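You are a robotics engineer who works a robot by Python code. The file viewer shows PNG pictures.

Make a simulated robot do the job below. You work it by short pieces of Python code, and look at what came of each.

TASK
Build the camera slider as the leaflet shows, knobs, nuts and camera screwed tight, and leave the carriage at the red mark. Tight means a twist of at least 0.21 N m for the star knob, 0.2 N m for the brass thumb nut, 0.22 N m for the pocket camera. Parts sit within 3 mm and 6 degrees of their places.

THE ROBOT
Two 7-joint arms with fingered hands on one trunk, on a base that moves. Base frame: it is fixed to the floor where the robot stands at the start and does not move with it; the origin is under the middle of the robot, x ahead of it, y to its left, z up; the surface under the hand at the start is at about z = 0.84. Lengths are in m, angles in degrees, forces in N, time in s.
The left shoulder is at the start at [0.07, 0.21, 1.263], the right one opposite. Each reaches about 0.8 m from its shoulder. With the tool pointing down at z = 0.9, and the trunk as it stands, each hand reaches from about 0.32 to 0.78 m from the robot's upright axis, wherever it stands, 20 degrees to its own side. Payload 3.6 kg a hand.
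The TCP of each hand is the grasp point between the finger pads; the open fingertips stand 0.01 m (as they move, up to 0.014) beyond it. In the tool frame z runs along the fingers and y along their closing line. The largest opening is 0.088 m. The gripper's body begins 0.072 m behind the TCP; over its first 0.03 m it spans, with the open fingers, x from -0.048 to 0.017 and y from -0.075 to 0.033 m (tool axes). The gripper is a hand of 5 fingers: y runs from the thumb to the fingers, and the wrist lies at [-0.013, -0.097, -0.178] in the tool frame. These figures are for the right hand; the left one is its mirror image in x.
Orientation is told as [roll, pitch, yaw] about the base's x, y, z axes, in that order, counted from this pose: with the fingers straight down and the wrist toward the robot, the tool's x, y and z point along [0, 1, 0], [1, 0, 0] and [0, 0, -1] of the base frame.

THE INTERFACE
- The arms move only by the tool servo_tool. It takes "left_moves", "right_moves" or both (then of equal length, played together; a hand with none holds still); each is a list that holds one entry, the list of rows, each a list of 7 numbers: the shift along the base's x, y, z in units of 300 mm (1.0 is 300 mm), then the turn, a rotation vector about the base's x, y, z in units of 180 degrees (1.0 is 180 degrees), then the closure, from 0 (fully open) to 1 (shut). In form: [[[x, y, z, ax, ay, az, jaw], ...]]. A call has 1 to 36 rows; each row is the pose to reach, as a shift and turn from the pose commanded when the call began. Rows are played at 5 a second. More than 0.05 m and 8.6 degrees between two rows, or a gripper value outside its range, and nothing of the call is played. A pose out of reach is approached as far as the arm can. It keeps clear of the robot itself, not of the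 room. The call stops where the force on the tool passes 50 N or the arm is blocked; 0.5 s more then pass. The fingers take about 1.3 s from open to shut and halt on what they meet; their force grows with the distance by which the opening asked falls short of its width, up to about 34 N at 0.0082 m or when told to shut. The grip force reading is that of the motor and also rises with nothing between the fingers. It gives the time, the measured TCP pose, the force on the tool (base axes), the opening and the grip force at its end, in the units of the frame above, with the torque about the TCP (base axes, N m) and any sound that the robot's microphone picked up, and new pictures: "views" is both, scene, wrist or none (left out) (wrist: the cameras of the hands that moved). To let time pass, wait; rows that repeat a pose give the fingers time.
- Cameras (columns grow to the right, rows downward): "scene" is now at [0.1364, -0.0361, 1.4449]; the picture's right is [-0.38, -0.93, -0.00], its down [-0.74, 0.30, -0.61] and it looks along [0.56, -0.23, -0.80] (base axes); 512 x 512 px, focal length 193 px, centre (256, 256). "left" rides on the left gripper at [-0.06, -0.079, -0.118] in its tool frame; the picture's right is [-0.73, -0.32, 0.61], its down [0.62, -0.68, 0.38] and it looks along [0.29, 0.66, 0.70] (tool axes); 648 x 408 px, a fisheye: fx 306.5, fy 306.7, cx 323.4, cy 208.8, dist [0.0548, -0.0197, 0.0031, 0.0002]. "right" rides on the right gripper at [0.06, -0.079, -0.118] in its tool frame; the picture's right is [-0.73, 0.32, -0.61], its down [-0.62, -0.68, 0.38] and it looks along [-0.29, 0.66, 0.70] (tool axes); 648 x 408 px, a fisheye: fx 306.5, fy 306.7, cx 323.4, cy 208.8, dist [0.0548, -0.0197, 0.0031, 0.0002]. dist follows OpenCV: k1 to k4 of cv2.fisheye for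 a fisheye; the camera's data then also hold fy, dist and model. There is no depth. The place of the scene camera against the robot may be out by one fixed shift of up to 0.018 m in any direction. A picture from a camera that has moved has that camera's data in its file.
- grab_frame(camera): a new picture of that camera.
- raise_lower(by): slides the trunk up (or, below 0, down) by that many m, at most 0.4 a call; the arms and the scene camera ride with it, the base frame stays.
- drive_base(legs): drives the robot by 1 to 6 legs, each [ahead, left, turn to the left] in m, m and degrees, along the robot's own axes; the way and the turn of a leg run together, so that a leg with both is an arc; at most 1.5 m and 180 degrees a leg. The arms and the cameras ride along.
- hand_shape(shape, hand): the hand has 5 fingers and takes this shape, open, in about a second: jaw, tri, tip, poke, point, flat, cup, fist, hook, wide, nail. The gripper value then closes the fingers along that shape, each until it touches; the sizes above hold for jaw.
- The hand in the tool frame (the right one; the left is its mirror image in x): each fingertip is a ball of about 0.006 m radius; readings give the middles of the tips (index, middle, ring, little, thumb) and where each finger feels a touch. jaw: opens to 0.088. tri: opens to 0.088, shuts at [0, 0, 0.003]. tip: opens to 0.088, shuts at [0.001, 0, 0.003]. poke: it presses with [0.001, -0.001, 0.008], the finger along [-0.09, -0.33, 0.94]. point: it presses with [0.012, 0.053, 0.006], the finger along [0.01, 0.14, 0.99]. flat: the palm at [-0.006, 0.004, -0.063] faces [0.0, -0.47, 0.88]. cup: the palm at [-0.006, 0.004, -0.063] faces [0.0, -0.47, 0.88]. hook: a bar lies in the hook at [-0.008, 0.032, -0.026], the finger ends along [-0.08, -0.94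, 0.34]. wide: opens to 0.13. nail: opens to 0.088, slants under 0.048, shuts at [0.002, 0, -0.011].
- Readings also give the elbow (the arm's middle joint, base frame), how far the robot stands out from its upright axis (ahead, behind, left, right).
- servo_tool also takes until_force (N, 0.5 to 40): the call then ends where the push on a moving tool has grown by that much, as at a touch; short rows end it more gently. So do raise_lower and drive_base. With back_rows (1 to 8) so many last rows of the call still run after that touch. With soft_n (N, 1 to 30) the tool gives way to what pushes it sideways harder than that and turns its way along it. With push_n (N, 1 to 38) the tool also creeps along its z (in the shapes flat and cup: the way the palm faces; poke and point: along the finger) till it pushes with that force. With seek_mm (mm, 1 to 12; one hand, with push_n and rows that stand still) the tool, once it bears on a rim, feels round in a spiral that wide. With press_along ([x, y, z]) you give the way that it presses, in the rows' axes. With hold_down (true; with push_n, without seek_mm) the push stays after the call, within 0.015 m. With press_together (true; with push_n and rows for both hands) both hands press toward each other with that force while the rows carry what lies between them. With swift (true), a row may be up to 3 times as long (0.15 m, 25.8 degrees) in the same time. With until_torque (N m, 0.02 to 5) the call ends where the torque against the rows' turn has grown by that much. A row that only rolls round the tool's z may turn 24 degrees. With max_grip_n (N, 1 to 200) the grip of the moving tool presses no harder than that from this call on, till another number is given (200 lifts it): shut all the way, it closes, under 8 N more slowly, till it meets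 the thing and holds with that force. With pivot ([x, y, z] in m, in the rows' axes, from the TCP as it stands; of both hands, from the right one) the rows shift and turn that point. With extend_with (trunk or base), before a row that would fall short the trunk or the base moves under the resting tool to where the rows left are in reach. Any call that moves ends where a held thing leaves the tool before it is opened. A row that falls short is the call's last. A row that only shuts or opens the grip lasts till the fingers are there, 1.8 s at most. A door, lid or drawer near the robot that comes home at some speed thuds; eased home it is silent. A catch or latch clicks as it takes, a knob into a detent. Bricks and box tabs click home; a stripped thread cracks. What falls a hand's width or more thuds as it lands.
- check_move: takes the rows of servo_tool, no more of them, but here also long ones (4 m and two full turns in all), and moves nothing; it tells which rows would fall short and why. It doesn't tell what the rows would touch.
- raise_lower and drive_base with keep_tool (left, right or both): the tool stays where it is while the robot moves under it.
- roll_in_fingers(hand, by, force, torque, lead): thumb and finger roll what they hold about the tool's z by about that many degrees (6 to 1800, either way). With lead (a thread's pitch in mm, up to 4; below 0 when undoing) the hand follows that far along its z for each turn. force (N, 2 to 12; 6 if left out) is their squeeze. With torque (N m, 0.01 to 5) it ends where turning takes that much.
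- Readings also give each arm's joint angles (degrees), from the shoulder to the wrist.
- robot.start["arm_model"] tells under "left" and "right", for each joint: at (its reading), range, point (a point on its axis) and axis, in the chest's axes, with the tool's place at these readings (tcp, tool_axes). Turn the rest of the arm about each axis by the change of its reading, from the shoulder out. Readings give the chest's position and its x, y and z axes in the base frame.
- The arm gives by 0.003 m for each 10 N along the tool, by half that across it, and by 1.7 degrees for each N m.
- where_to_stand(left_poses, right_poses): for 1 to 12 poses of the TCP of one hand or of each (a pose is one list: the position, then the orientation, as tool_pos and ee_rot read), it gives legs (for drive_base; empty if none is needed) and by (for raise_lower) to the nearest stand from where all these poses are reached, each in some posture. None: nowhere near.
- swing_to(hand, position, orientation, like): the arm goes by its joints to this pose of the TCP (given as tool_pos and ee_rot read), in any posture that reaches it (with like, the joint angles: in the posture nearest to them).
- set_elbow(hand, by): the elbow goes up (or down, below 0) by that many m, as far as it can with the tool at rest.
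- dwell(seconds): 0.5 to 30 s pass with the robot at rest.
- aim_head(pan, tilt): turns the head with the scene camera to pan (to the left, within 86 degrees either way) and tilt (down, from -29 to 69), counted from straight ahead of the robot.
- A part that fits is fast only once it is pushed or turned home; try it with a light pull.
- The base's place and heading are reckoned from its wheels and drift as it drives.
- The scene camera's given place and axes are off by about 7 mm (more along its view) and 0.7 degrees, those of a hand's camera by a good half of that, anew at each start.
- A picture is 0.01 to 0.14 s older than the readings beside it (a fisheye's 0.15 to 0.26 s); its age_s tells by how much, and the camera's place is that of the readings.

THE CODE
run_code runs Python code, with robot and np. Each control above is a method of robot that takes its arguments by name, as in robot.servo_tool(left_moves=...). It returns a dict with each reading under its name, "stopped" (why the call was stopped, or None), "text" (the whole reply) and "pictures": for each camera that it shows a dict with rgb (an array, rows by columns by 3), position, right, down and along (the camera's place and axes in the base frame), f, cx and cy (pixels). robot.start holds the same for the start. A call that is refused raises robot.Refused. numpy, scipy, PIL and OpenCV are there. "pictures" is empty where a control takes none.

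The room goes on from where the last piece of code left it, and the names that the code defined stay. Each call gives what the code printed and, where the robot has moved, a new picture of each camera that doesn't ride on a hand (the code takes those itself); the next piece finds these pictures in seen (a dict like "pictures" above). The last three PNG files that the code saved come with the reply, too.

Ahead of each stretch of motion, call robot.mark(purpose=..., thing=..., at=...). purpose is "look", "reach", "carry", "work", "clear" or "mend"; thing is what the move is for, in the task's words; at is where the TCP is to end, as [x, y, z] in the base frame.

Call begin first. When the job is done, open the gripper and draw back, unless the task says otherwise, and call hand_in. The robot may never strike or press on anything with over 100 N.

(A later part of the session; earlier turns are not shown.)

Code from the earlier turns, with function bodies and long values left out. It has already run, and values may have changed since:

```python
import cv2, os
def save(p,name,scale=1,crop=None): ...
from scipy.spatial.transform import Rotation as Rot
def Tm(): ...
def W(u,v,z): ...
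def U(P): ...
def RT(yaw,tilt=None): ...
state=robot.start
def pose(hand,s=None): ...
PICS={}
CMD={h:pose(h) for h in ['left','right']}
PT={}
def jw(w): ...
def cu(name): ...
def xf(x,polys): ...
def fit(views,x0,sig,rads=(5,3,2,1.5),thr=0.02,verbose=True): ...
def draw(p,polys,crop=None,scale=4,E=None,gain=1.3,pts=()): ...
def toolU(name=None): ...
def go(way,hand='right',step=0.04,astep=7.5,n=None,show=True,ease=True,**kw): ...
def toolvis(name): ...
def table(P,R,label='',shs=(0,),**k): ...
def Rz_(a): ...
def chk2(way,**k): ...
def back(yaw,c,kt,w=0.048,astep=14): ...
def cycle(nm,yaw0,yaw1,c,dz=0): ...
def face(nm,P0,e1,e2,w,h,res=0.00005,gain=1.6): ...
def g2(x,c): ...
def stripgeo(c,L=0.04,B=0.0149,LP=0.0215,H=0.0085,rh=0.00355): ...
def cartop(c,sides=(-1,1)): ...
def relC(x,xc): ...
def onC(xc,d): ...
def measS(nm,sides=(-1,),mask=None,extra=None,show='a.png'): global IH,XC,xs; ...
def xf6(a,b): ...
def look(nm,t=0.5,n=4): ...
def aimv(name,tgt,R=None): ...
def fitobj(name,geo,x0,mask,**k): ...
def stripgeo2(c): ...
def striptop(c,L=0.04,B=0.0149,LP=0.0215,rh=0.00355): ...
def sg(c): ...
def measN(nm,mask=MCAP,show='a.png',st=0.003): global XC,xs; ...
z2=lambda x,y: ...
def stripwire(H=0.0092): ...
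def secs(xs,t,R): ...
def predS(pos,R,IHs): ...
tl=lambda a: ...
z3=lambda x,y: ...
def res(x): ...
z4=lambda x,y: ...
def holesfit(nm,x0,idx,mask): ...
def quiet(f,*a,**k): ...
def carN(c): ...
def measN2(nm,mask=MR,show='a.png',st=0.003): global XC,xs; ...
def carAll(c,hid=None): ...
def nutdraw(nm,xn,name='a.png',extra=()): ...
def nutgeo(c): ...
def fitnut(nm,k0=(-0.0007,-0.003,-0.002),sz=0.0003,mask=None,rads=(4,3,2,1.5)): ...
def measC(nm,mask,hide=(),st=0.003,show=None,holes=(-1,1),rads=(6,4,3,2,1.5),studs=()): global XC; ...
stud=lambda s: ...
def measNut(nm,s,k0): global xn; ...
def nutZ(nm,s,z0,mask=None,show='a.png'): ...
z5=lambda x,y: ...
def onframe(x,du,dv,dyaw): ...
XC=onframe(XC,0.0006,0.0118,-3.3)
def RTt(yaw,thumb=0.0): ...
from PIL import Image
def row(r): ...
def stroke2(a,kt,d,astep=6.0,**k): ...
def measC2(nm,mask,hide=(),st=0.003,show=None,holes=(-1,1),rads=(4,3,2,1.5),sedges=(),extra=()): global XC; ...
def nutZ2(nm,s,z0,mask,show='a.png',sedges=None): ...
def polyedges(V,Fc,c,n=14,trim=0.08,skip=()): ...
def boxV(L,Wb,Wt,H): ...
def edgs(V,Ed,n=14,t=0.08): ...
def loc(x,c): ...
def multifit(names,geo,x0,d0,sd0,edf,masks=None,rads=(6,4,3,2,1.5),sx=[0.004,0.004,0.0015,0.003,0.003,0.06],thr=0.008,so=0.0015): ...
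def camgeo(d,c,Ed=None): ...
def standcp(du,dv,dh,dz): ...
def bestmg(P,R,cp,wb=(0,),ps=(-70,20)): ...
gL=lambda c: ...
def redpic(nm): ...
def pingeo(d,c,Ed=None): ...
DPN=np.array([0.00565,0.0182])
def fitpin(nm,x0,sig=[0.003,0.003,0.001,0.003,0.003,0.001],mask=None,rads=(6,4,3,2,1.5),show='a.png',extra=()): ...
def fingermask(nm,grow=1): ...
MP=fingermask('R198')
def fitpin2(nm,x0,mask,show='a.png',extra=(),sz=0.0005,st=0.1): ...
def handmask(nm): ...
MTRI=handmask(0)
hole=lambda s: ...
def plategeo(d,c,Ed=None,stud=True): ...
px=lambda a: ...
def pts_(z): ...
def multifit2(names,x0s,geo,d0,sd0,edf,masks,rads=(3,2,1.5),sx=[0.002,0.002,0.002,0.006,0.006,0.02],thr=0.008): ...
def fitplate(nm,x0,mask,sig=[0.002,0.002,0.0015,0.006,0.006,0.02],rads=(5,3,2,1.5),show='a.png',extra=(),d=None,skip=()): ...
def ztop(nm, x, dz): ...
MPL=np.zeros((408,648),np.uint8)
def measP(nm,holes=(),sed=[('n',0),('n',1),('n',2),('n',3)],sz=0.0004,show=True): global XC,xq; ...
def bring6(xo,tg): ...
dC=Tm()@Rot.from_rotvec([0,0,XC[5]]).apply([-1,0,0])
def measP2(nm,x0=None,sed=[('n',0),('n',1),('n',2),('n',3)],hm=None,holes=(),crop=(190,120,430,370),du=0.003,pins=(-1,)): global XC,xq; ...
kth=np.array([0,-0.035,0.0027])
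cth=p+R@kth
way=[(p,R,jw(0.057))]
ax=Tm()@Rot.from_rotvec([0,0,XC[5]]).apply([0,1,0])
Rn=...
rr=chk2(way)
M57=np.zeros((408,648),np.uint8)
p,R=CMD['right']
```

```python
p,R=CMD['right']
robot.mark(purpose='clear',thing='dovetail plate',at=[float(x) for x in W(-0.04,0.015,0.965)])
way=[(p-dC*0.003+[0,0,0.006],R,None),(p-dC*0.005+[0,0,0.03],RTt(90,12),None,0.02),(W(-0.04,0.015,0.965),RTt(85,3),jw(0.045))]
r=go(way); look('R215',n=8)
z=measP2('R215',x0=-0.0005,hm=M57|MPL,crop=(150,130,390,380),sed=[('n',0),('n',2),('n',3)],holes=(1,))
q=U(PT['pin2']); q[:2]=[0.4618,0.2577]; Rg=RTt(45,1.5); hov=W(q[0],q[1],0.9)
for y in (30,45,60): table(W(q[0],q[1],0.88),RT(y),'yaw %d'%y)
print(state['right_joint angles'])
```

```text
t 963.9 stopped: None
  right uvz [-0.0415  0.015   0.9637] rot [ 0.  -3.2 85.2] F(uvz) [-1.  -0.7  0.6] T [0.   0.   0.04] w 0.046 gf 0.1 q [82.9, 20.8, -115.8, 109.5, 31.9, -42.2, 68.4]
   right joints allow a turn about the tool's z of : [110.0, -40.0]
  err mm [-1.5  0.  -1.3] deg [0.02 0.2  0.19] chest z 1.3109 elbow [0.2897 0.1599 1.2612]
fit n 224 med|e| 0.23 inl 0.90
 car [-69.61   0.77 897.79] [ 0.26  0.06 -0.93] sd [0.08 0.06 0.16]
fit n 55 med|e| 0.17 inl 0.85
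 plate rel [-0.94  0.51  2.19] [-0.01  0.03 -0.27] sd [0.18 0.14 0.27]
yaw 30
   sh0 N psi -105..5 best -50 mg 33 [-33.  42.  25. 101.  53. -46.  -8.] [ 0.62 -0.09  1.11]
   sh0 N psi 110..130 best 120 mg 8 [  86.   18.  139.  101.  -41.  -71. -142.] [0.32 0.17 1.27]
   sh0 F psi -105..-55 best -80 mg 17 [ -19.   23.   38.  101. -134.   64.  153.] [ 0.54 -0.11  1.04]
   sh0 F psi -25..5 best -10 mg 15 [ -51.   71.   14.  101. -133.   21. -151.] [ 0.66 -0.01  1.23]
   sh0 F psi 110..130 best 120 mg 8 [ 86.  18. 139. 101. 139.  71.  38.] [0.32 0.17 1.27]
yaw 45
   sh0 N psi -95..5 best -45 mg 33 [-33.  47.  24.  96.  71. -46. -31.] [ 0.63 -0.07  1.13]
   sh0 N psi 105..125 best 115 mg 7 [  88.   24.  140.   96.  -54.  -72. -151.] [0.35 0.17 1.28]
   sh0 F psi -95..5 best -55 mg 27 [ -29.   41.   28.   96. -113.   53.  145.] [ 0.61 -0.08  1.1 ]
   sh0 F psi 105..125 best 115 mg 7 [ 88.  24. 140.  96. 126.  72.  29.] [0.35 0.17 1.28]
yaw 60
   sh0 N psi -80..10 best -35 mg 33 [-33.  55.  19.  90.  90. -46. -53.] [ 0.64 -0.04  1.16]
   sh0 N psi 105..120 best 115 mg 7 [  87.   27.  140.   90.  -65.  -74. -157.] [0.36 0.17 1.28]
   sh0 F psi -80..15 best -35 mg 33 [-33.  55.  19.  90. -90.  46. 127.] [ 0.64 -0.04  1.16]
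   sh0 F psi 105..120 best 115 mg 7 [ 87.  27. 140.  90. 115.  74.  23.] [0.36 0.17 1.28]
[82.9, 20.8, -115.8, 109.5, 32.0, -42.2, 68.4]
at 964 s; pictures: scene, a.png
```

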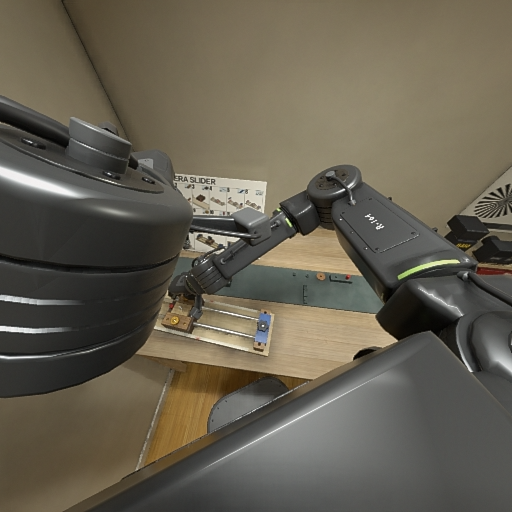

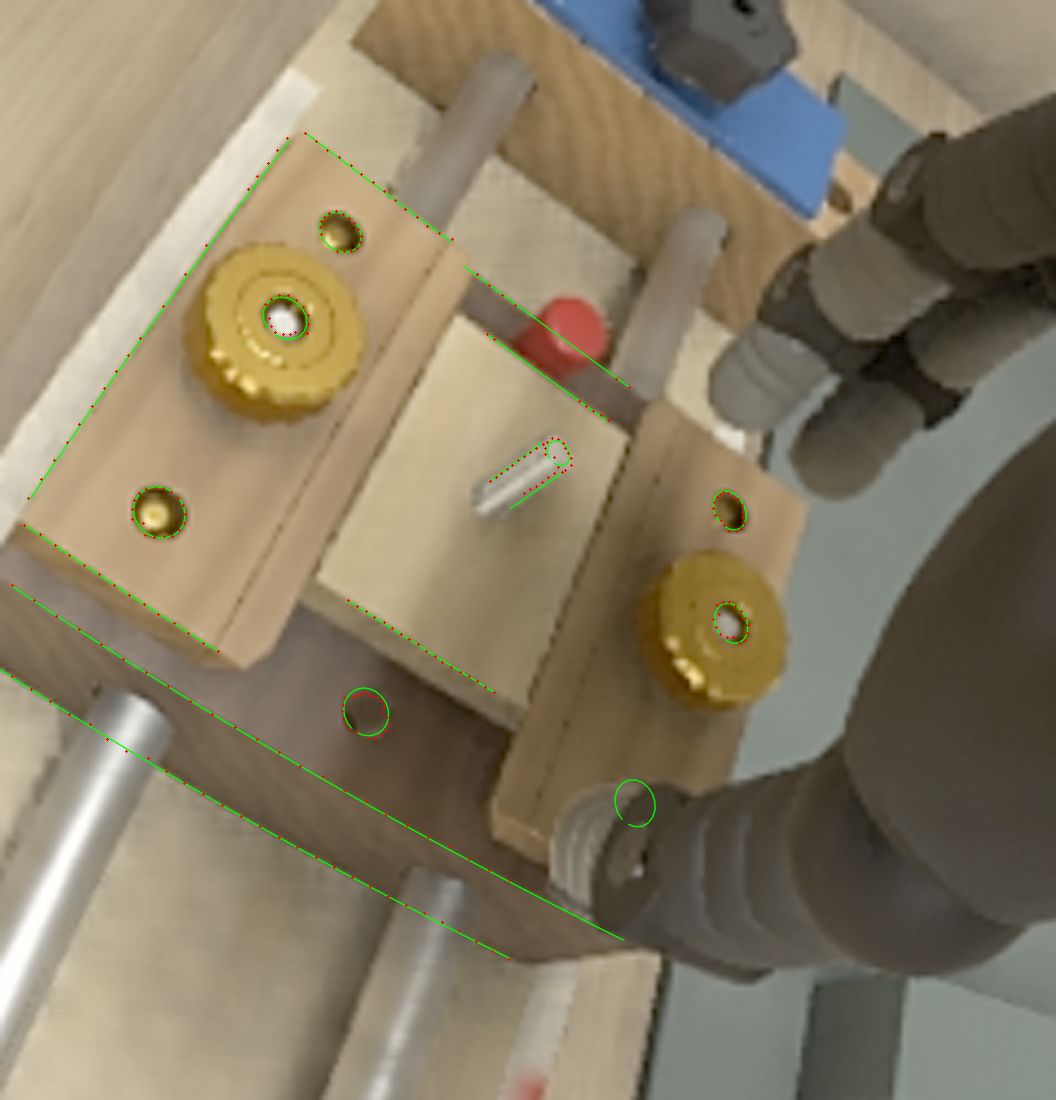

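```python
Rg=RTt(50,1.5); hov=W(0.4612,0.2590,0.898)
robot.mark(purpose='reach',thing='red pin',at=[float(x) for x in W(0.4618,0.2577,0.88)])
way=[(W(0.2,0.1,0.975),RTt(70,1.5),jw(0.04)),(hov+Tm()@[-0.04,-0.025,0.03],RTt(53,1.5),jw(0.032)),(hov,Rg,jw(0.028),0.025)]
rr=chk2(way,step=0.04)
if 'every row is in reach' in rr['text']:
    r=go(way,step=0.04); look('R216')
    x=fitpin('R216',np.r_[0.4618,0.2577,0.8815,0,0,0],mask=None,rads=(8,6,4,3,2,1.5))
else: print(rr['text'])
```

```text
17 every row is in reach
t 969.3 stopped: None
  right uvz [0.459  0.259  0.8975] rot [ 0.1 -1.8 50.2] F(uvz) [-0.1  0.4  0.3] T [-0.01  0.   -0.02] w 0.0312 gf 0.1 q [88.1, 96.4, -135.5, 97.8, 135.6, -8.4, -61.9]
   right joints allow a turn about the tool's z of : [0.0, -150.0]
  err mm [-2.2 -0.  -0.5] deg [0.12 0.29 0.19] chest z 1.3083 elbow [0.6501 0.0294 1.2892]
fit n 51 med|e| 0.18 inl 0.90
 obj mm [461.9  256.31 881.36] deg [-0.01 -0.02 -0.  ] sd [0.13 0.44 0.63] [0.17 0.17 0.06]
 pin in tool [-0.44 -3.63 16.72]
at 970 s; pictures: scene, a.png
```

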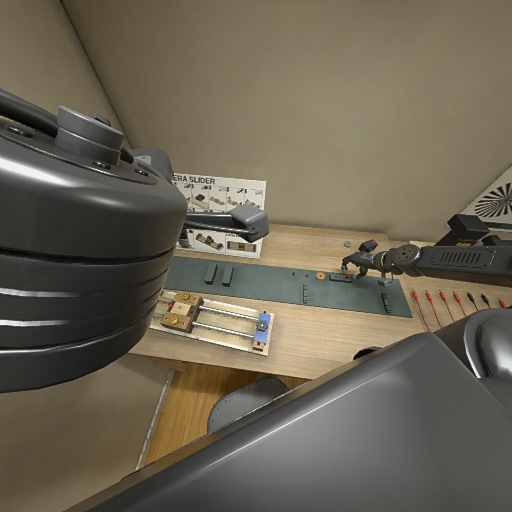

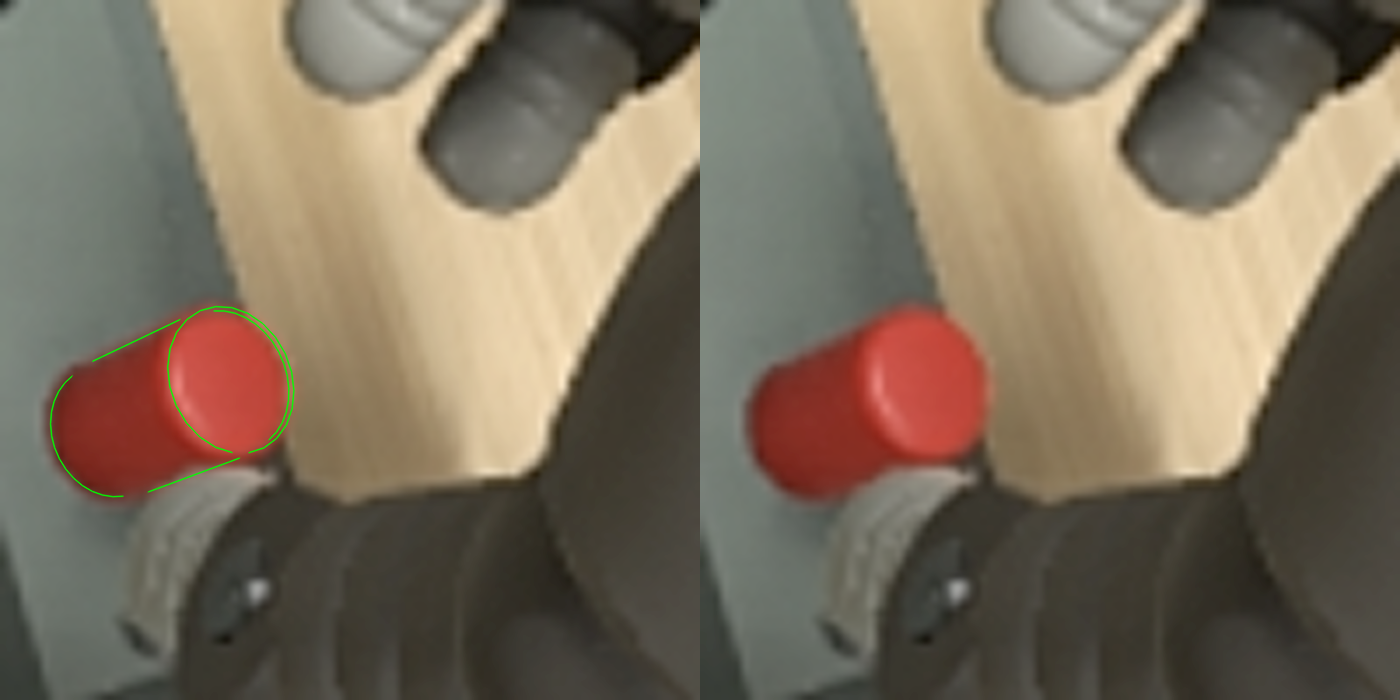

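```python
t,R=toolvis('R216'); kp=np.array([-0.0004,-0.0012,-0.0015]); pc,Rc=aimv('R216',x[:3]-R@kp)
r=go([(pc+[0,0,0.008],Rc,None,0.012),(pc,Rc,jw(0.022),0.008)],show=False)
look('R217'); t,R=toolvis('R217'); x=fitpin('R217',np.r_[t+R@kp,0,0,0],sig=[0.002,0.002,0.0007,0.003,0.003,0.001]); print(state['right_fingertips'],state['right_joint angles'],toolU()[0])
```

```text
fit n 50 med|e| 0.18 inl 0.92
 obj mm [462.77 257.51 880.05] deg [0.02 0.02 0.  ] sd [0.11 0.39 0.47] [0.17 0.17 0.06]
 pin in tool [-0.92 -1.61 -0.93]
[[0.0068, 0.0176, 0.003], [-0.007, 0.0178, 0.0033], [-0.021, -0.0055, -0.0462], [-0.0309, -0.0063, -0.0517], [-0.0011, -0.0191, 0.0025]] [96.6, 93.5, -147.7, 95.3, 162.0, -6.5, -87.1] [0.4611 0.2571 0.8803]
at 972 s; pictures: scene, a.png
```

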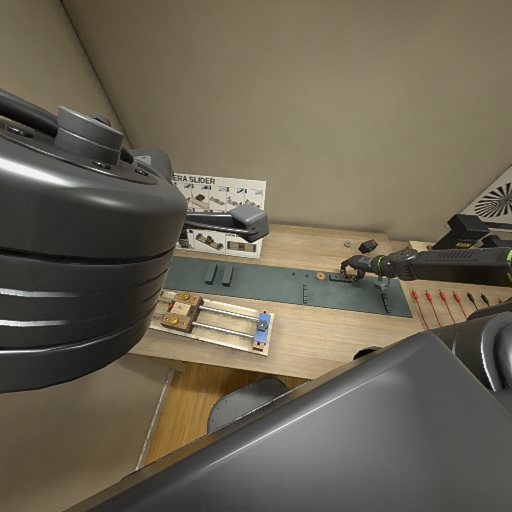

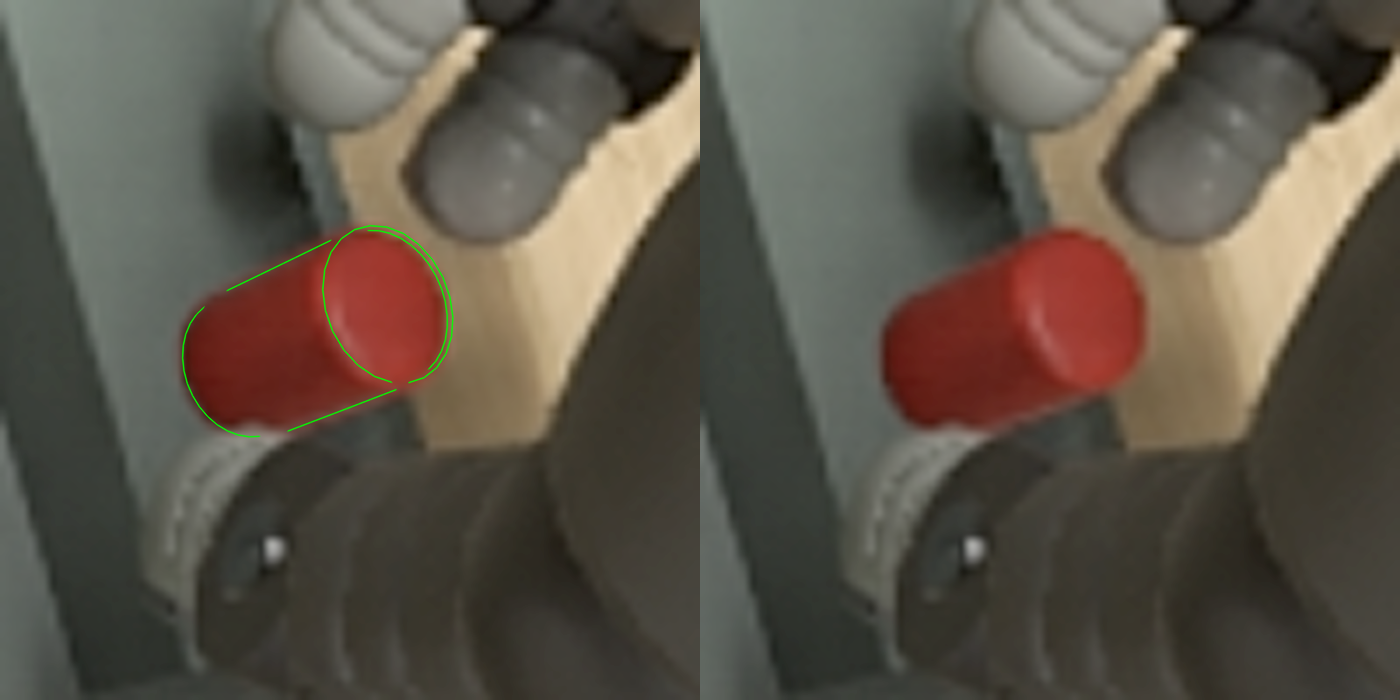

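```python
p,R=CMD['right']; p1=p+R@np.array([-0.0003,-0.0003,0.0003])
r=go([(p1,R,1.0)],max_grip_n=5,show=False,ease=False); print(r['right_grip_width'],r['right_finger_force'],r.get('right_touch'),r['right_ft_force'],r['right_fingertips'])
assert r['right_finger_force']>3
robot.mark(purpose='carry',thing='red pin',at=[float(x) for x in W(*onC(XC,[0.033,0,0.021]))])
r=go([(p1+[0,0,0.018],R,None,0.004)],until_force=5)
look('R218',n=8); t,R=toolvis('R218'); xp=fitpin2('R218',np.r_[t+R@np.array([-0.001,-0.001,-0.0012]),0,0,0],MP)
```

```text
0.0041 3.2 [[0.003, 0.0029, 0.0028], [-0.005, 0.0051, 0.0047], None, None, [-0.0015, -0.0061, 0.0035]] [-0.7, 0.2, 0.6] [[0.0074, 0.0047, 0.0029], [-0.0071, 0.0086, 0.0034], [-0.021, -0.0058, -0.0491], [-0.0294, -0.0074, -0.0548], [-0.0002, -0.0112, 0.003]]
t 975.4 stopped: None
  right uvz [0.4611 0.2572 0.8969] rot [ 0.3 -1.5 50.1] F(uvz) [-0.2  0.2 -0.7] T [-0.   -0.01 -0.01] w 0.0068 gf 3.2 q [79.7, 95.7, -128.2, 97.7, 143.5, -7.8, -68.8]
   right_touch : [[0.0028, 0.0034, 0.0036], [-0.0065, 0.0041, 0.0027], None, None, [-0.0009, -0.0061, 0.0026]]
   right joints allow a turn about the tool's z of : [0.0, -150.0]
  err mm [-2.  -0.6 -0.5] deg [-0.23  0.19  0.1 ] chest z 1.3083 elbow [0.646  0.0347 1.2921]
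fit n 20 med|e| 0.18 inl 1.00
 pin [464.34 255.45 897.75] [-0.9 -3.8 -0. ] sd [1.6 1.5] in tool [-0.8  -2.07 -1.14] axis in tool [-0.035 -0.087  0.996]
at 976 s; pictures: scene, a.png
```

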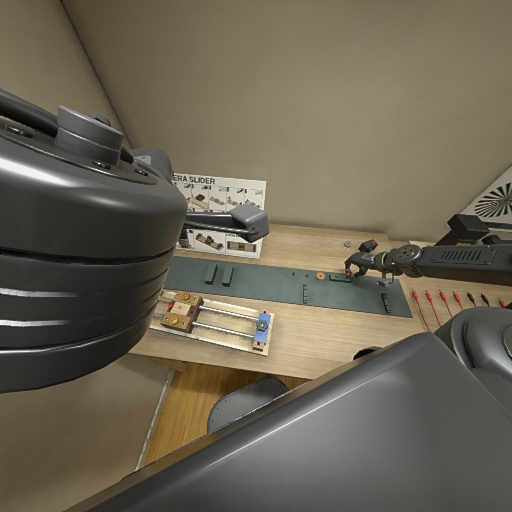

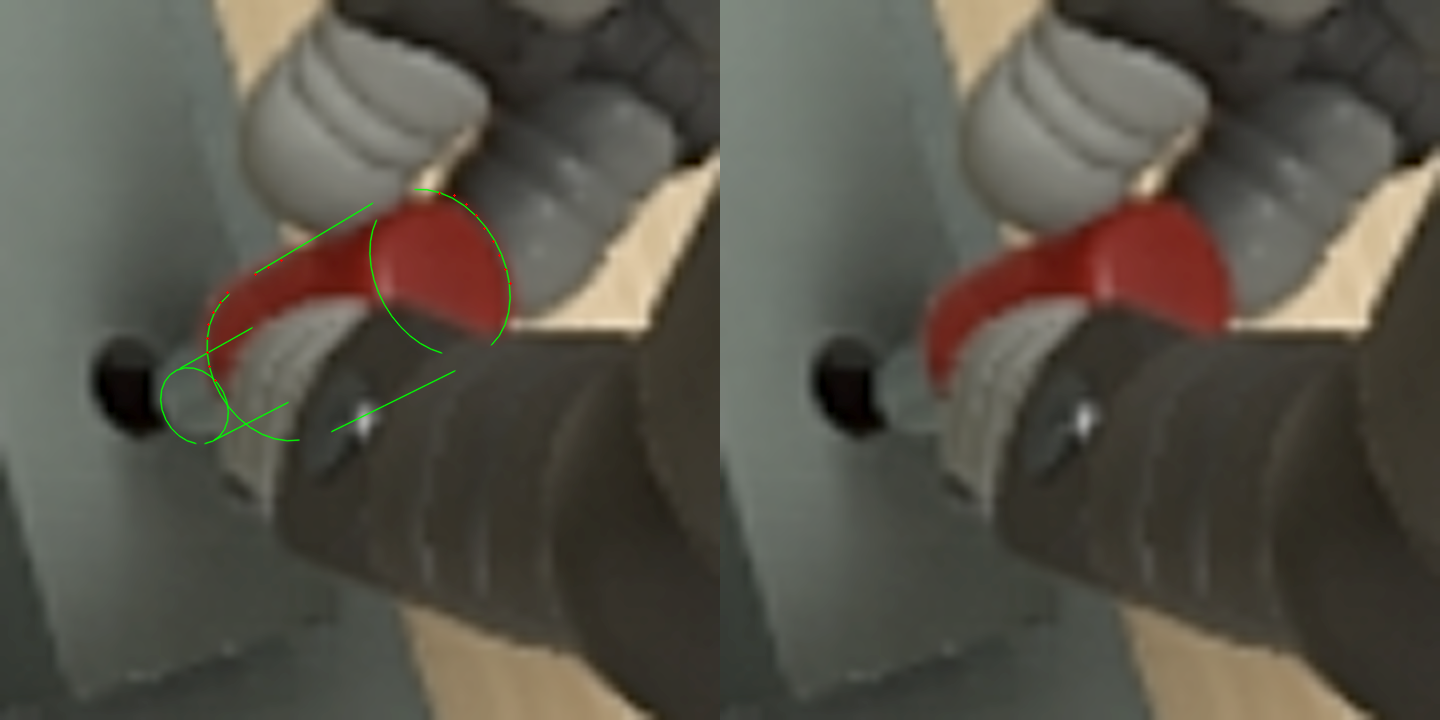

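```python
t,R=toolvis('R218'); kp=R.T@(xp[:3]-t); p,Rc=CMD['right']
Rn=RTt(115,2.0); tgp=onC(XC,[0.033,0,0.0182+0.009+0.005]); pt=W(*tgp)-Rn@kp
way=[(p+Tm()@[-0.03,-0.02,0.05],Rz_(4)@Rc,None),(W(0.14,0.08,0.975),RTt(85,1.5),None),(pt+Tm()@[0.02,0.005,0.03],Rn,None),(pt,Rn,None,0.015)]
rr=chk2(way,step=0.04)
if 'every row is in reach' in rr['text']:
    r=go(way,step=0.04); look('R219',n=10)
    z=measP2('R219',x0=-0.0009,hm=MTRI,crop=(160,130,400,380),sed=[('n',0),('n',2),('n',3)],du=0.0005); os_=__import__('os'); os_.replace('a.png','b.png')
    t,R=toolvis('R219'); xp=fitpin2('R219',np.r_[t+R@kp,0,0,0],MP,extra=hole(1))
    print('top',relC(xp,XC),'tip',relC(xf6(xp,np.r_[0,0,-0.027,0,0,0]),XC)[:3])
else: print(rr['text'])
```

```text
19 every row is in reach
t 981.0 stopped: None
  right uvz [-0.0409 -0.0026  0.9292] rot [  0.3  -2.  115.2] F(uvz) [ 0.2 -1.2 -0.1] T [0.01 0.04 0.  ] w 0.0051 gf 3.3 q [63.3, 23.6, -95.3, 98.0, 65.4, -39.4, -3.6]
   right_touch : [[0.0027, 0.0021, 0.0027], [-0.0053, 0.0049, 0.0027], None, None, [-0.0011, -0.0066, 0.0019]]
   right joints allow a turn about the tool's z of : [60.0, -110.0]
  err mm [-2.7 -1.2  0.3] deg [-0.27 -0.13  0.2 ] chest z 1.3096 elbow [0.3162 0.1394 1.1719]
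fit n 157 med|e| 0.18 inl 0.92
 car [-68.47   0.03 897.33] [ 0.4   0.09 -1.02] sd [0.1  0.07 0.17]
fit n 1 med|e| 0.32 inl 1.00
 plate rel [-1.19  0.3   2.28] [-0.01 -0.02 -0.08] sd [0.37 0.7  0.29]
fit n 21 med|e| 0.14 inl 1.00
 pin [-37.12  -1.81 929.41] [1.4 1.1 0. ] sd [1.5 1.4] in tool [-0.16 -3.39 -1.05] axis in tool [-0.034 -0.028  0.999]
top [31.3253 -1.0522 32.1408  1.0349  0.9844  1.0198] tip [30.8571 -0.5687  5.1492]
at 982 s; pictures: scene, b.png, a.png
```

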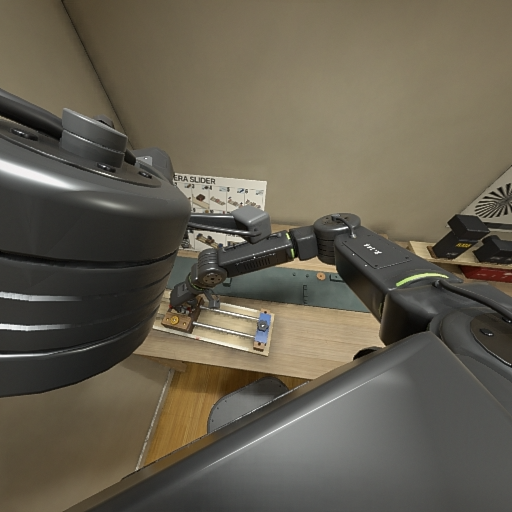

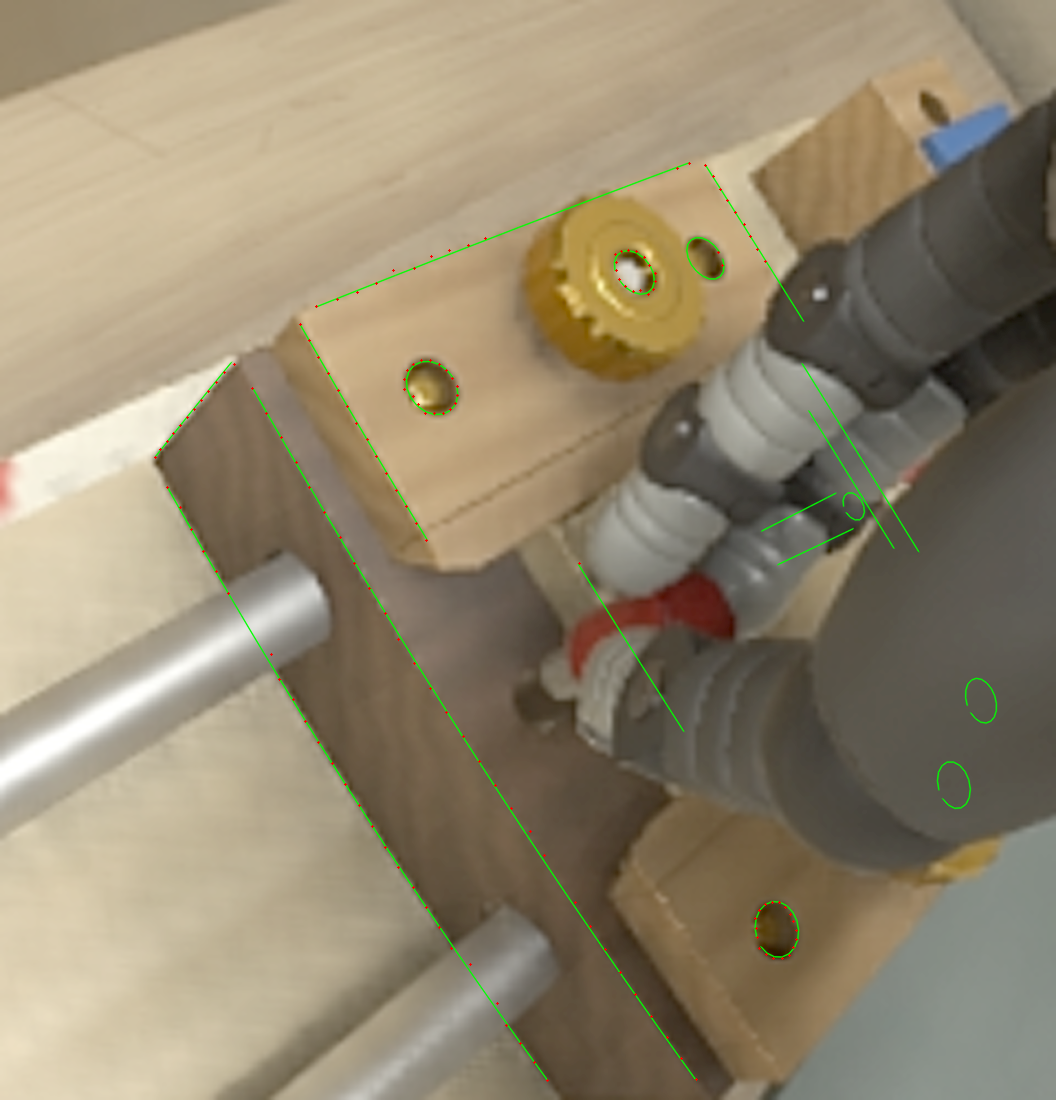

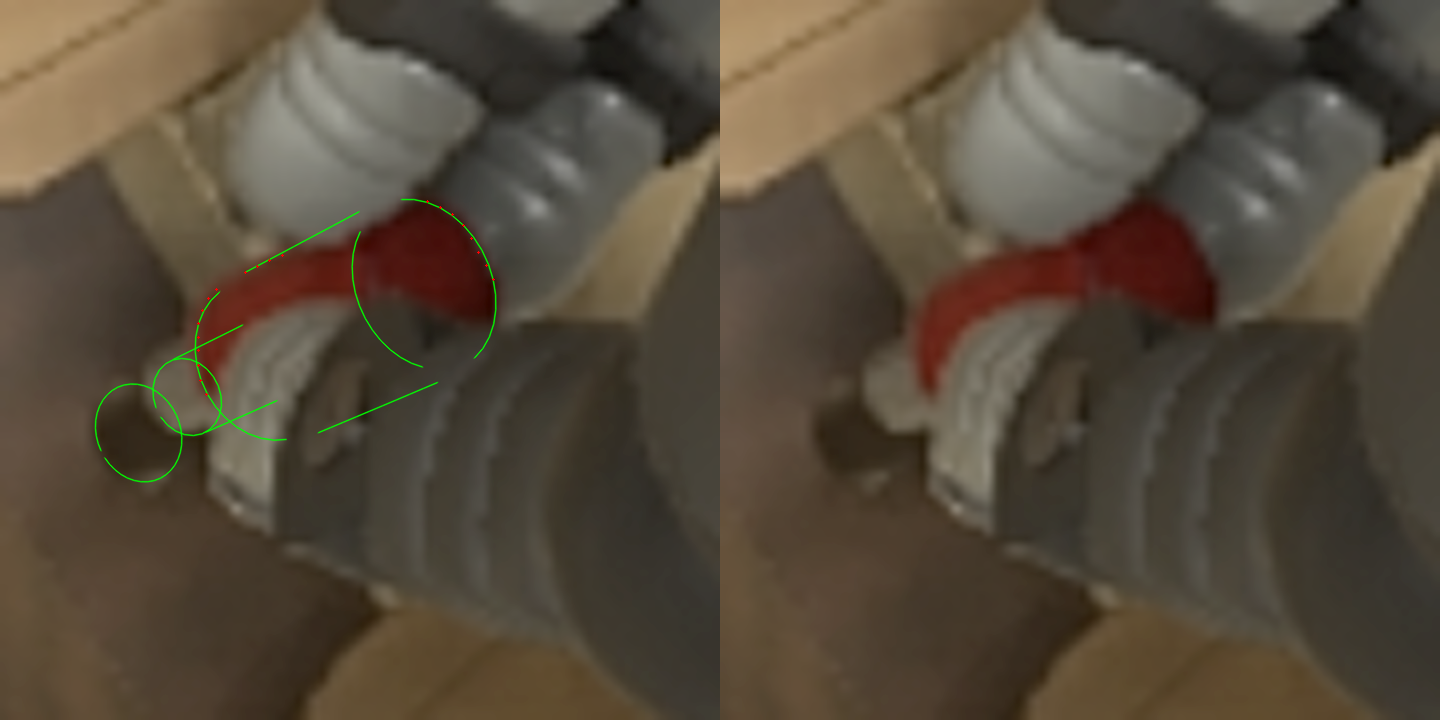

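```python
def fitpin3(nm,x0,extra=(),sz=0.0004,L=0.0093):
    rp=redpic(nm); p=cu(nm); pr=cu(rp); c=loc(x0,p['position']); G=pingeo(DPN,c); a0=np.arctan2(c[1],c[0]); a=a0+np.linspace(-1.3,1.3,20)
    G2=[np.stack([0.003*np.cos(a),0.003*np.sin(a),0*a-0.0182-L],1)]
    x,sd,E=fit([(lambda x:pr,lambda x,c:xf(x,G),MP),(lambda x:p,lambda x,c:xf(x,G2),MP)],x0,[0.002,0.002,sz,0.1,0.1,0.001],rads=(3,2,1.5),thr=0.02); t,R=toolvis(nm)
    print(' pin in tool',(R.T@(x[:3]-t)*1000).round(2),'top',relC(x,XC).round(2),'tip',relC(xf6(x,np.r_[0,0,-0.0182-L,0,0,0]),XC)[:3].round(2))
    GG=xf(x,G+G2)+list(extra); cr=(265,235,355,325)
    save(np.hstack([draw(p,GG,crop=cr,scale=8,E=[np.concatenate(a) for a in zip(*E)],gain=1.6),draw(p,[],crop=cr,scale=8,gain=1.6)]),'a.png'); return x
xp=fitpin3('R219',xp,hole(1)); tip=relC(xf6(xp,np.r_[0,0,-0.0275,0,0,0]),XC)[:3]/1000
t,R=toolvis('R219'); kp=R.T@(xp[:3]-t)
p,R=CMD['right']; d=np.array([0.033,0,0.002])-tip; print(d)
r=go([(p+Tm()@d,R,None)],show=False)
look('R220',n=10)
z=measP2('R220',x0=-0.0009,hm=MTRI,crop=(160,130,400,380),sed=[('n',0),('n',2),('n',3)],du=0.0005); os_.replace('a.png','b.png')
t,R=toolvis('R220'); xp=fitpin3('R220',np.r_[t+R@kp,xp[3:]],hole(1))
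```

```text
fit n 42 med|e| 0.13 inl 1.00
 pin in tool [-0.79 -3.35 -0.96] top [31.01 -0.51 32.05 -1.43 -0.35  1.02] tip [31.18 -1.19  4.56]
[ 0.0018  0.0012 -0.0026]
fit n 162 med|e| 0.19 inl 0.93
 car [-69.27   0.99 896.67] [ 0.44  0.17 -1.18] sd [0.11 0.06 0.16]
fit n 0 med|e| nan inl nan
 plate rel [-0.9  0.3  2.2] [0. 0. 0.] sd [0.5 0.7 0.3]
fit n 39 med|e| 0.13 inl 1.00
 pin in tool [-0.67 -2.94 -0.96] top [33.02  0.66 30.3  -2.7   3.61  1.16] tip [31.3  -0.65  2.89]
at 983 s; pictures: scene, b.png, a.png
```

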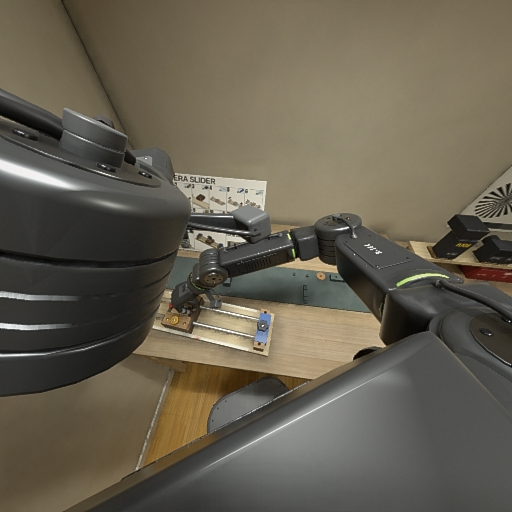

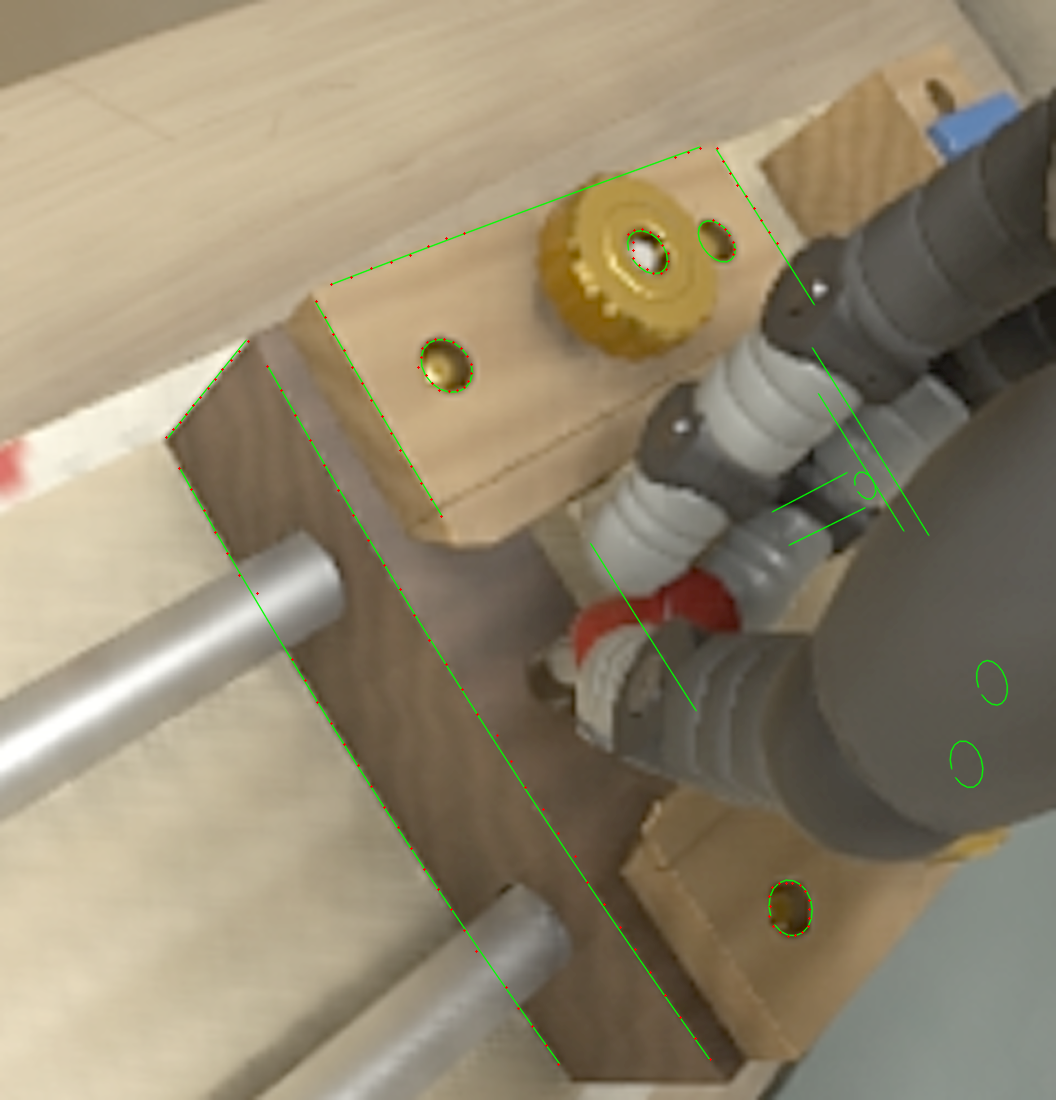

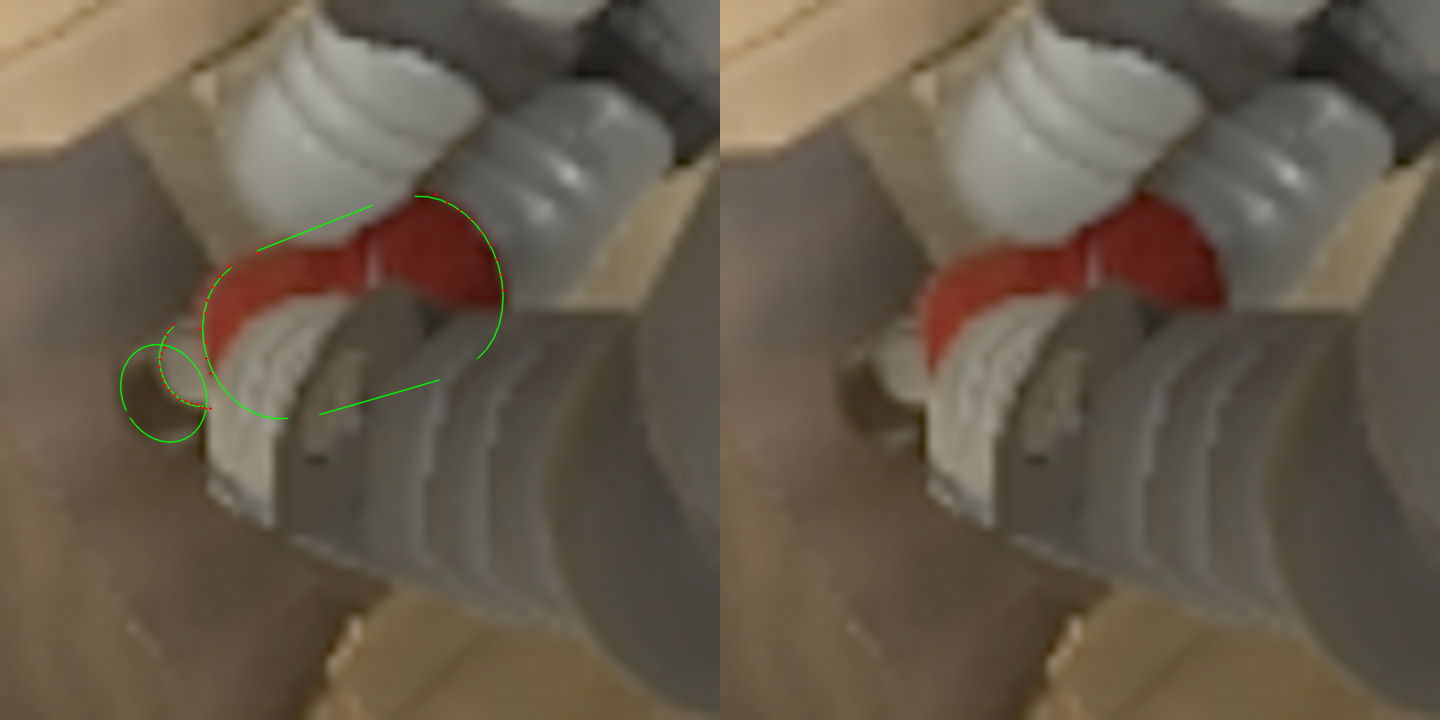

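```python
def pinmove(xp,dz,frac=0.8,hx=0.033):
    tipw=xf6(xp,np.r_[0,0,-0.0275,0,0,0])[:3]; tgt=onC(XC,[hx,0,dz]); rv_=xp[3:].copy(); rv_[2]=0
    dR=Rot.from_rotvec(-rv_*frac).as_matrix(); tp=U(pose('right')[0]); T=Tm()
    return CMD['right'][0]+T@(tgt+dR@(tp-tipw)-tp),T@dR@T.T@CMD['right'][1]
pc,Rc=pinmove(xp,0.0018)
r=go([(pc,Rc,None),(pc,Rc,None),(pc-[0,0,0.0075],Rc,None,0.0011)],until_force=2.5)
look('R221',n=10)
z=measP2('R221',x0=-0.0009,hm=MTRI,crop=(160,130,400,380),sed=[('n',0),('n',2),('n',3)],du=0.0005); os_.replace('a.png','b.png')
t,R=toolvis('R221'); xp=fitpin2('R221',np.r_[t+R@kp,0,0,0],MP,extra=hole(1)); print('top',relC(xp,XC),'tip',relC(xf6(xp,np.r_[0,0,-0.0275,0,0,0]),XC)[:3],state['right_mean force'])
```

```text
t 984.6 stopped: stopped in row 4 (right hand): the force on the tool changed by as much as was asked; the commanded pose now lies on the row's line, as far along as the tool got
  right uvz [-0.0378  0.0002  0.9261] rot [ -0.2   1.4 115.3] F(uvz) [-0.1 -0.   1.1] T [-0.    0.03  0.  ] w 0.0034 gf 5.2 q [64.1, 22.6, -95.8, 97.7, 64.6, -42.7, -2.1]
   right_touch : [[0.0034, 0.0018, 0.0029], [-0.0049, 0.0053, 0.0035], None, None, [-0.0011, -0.0058, 0.0026]]
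   right joints allow a turn about the tool's z of : [60.0, -100.0]
   stopped in row 4 (right hand) : the force on the tool changed by as much as was asked; the commanded pose now lies on the row's line, as far along as the tool got
  (CMD reset to measured)
  err mm [-1.7  0.6  8.2] deg [-0.16  0.05  0.28] chest z 1.3095 elbow [0.3129 0.1385 1.1778]
fit n 163 med|e| 0.17 inl 0.96
 car [-69.03   1.25 896.5 ] [ 0.48  0.1  -1.02] sd [0.1  0.06 0.16]
fit n 0 med|e| nan inl nan
 plate rel [-0.9  0.3  2.2] [0. 0. 0.] sd [0.5 0.7 0.3]
fit n 19 med|e| 0.08 inl 1.00
 pin [-35.85   0.48 927.01] [0.3 2.  0. ] sd [1.2 1.3] in tool [-0.64 -2.9  -0.96] axis in tool [-0.015  0.052  0.999]
top [33.1361  0.0724 30.5651 -0.1855  1.9135  1.0095] tip [32.2187 -0.0247  3.0806] [-0.14, 0.4, 1.42]
at 985 s; pictures: scene, b.png, a.png
```

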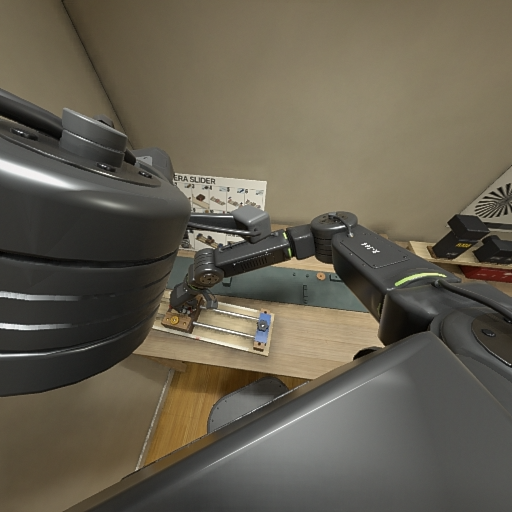

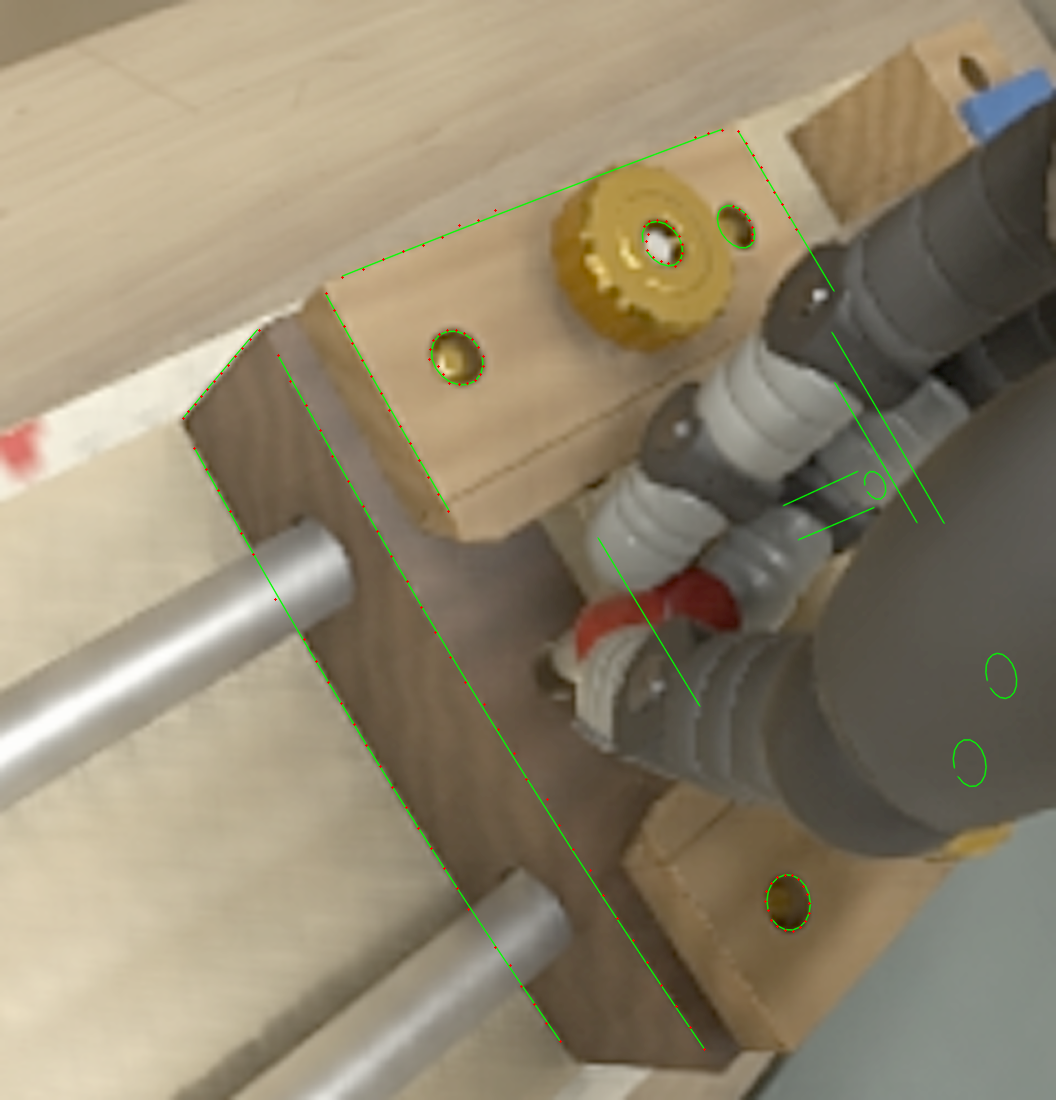

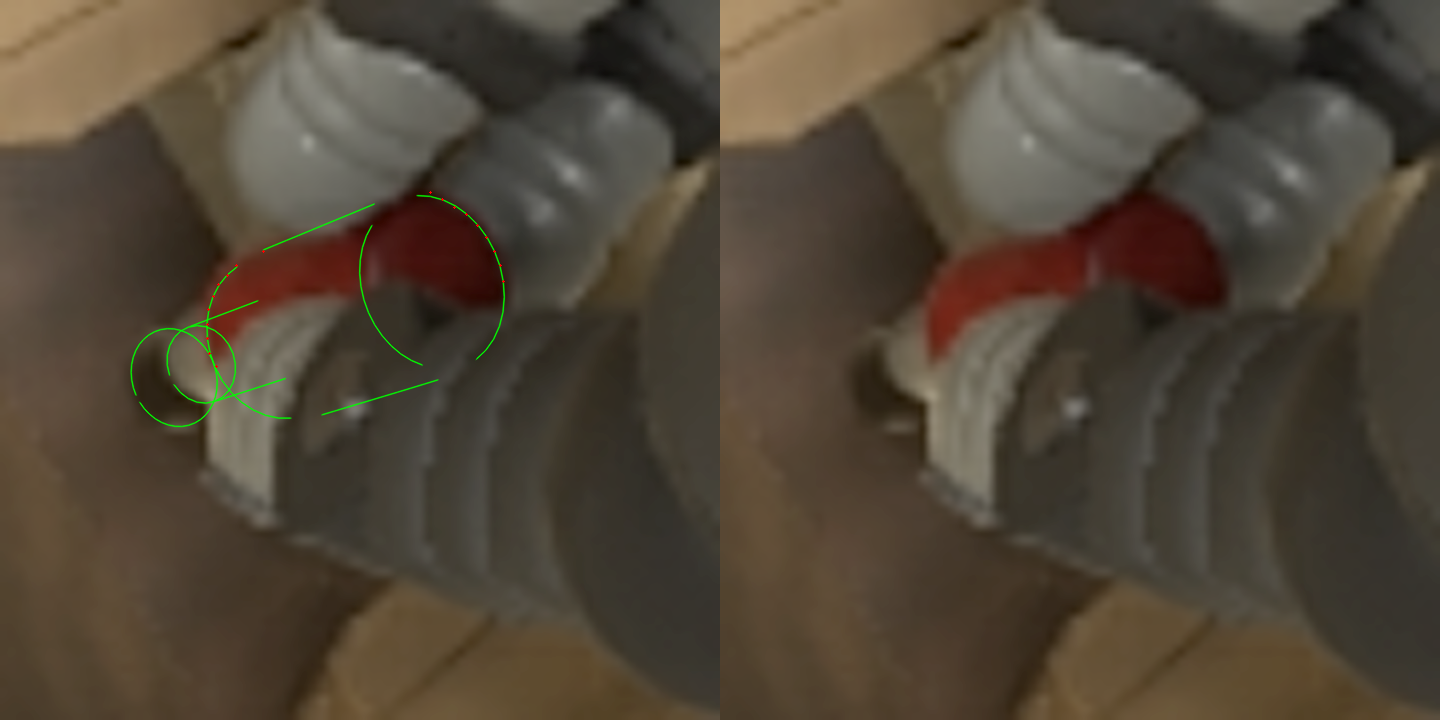

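```python
p,R=CMD['right']; p1=p+Tm()@[0.0014,-0.0003,0.0004]
r=go([(p1,R,None),(p1,R,None),(p1-[0,0,0.0075],R,None,0.001)],until_force=2.5)
look('R222',n=10)
z=measP2('R222',x0=-0.0009,hm=MTRI,crop=(160,130,400,380),sed=[('n',0),('n',2),('n',3)],du=0.0005); os_.replace('a.png','b.png')
kp=np.array([-0.001,-0.0022,-0.0002])
t,R=toolvis('R222'); xp=fitpin2('R222',np.r_[t+R@kp,0,0,0],MP,extra=hole(1)); print('top',relC(xp,XC),'tip',relC(xf6(xp,np.r_[0,0,-0.0275,0,0,0]),XC)[:3],state['right_mean force'])
```

```text
t 987.6 stopped: None
  right uvz [-0.0357 -0.0016  0.9183] rot [ -0.2   1.4 115.3] F(uvz) [-0.2  0.  -0.7] T [-0.06 -0.02  0.  ] w 0.0051 gf 3.5 q [63.3, 22.5, -96.1, 97.3, 63.9, -42.1, -2.2]
   right_touch : [[0.0032, 0.002, 0.0035], [-0.0058, 0.0053, 0.0031], None, None, [-0.0012, -0.0057, 0.002]]
   right joints allow a turn about the tool's z of : [60.0, -100.0]
  err mm [ 0.7 -1.5 -0.7] deg [0. 0. 0.] chest z 1.3096 elbow [0.3131 0.134  1.1733]
fit n 169 med|e| 0.16 inl 0.90
 car [-68.34  -0.53 898.12] [ 0.43  0.01 -1.02] sd [0.1  0.06 0.15]
fit n 0 med|e| nan inl nan
 plate rel [-0.9  0.3  2.2] [0. 0. 0.] sd [0.5 0.7 0.3]
fit n 20 med|e| 0.15 inl 0.95
 pin [-34.53  -1.82 920.21] [ 0.6 -3.3  0. ] sd [1.4 1.7] in tool [-1.44 -1.99 -0.25] axis in tool [ 0.017 -0.032  0.999]
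top [33.824  -0.5287 22.1018  0.2124 -3.2689  1.0325] tip [35.3912 -0.4127 -5.3533] [0.3, 0.54, 0.36]
at 988 s; pictures: scene, b.png, a.png
```

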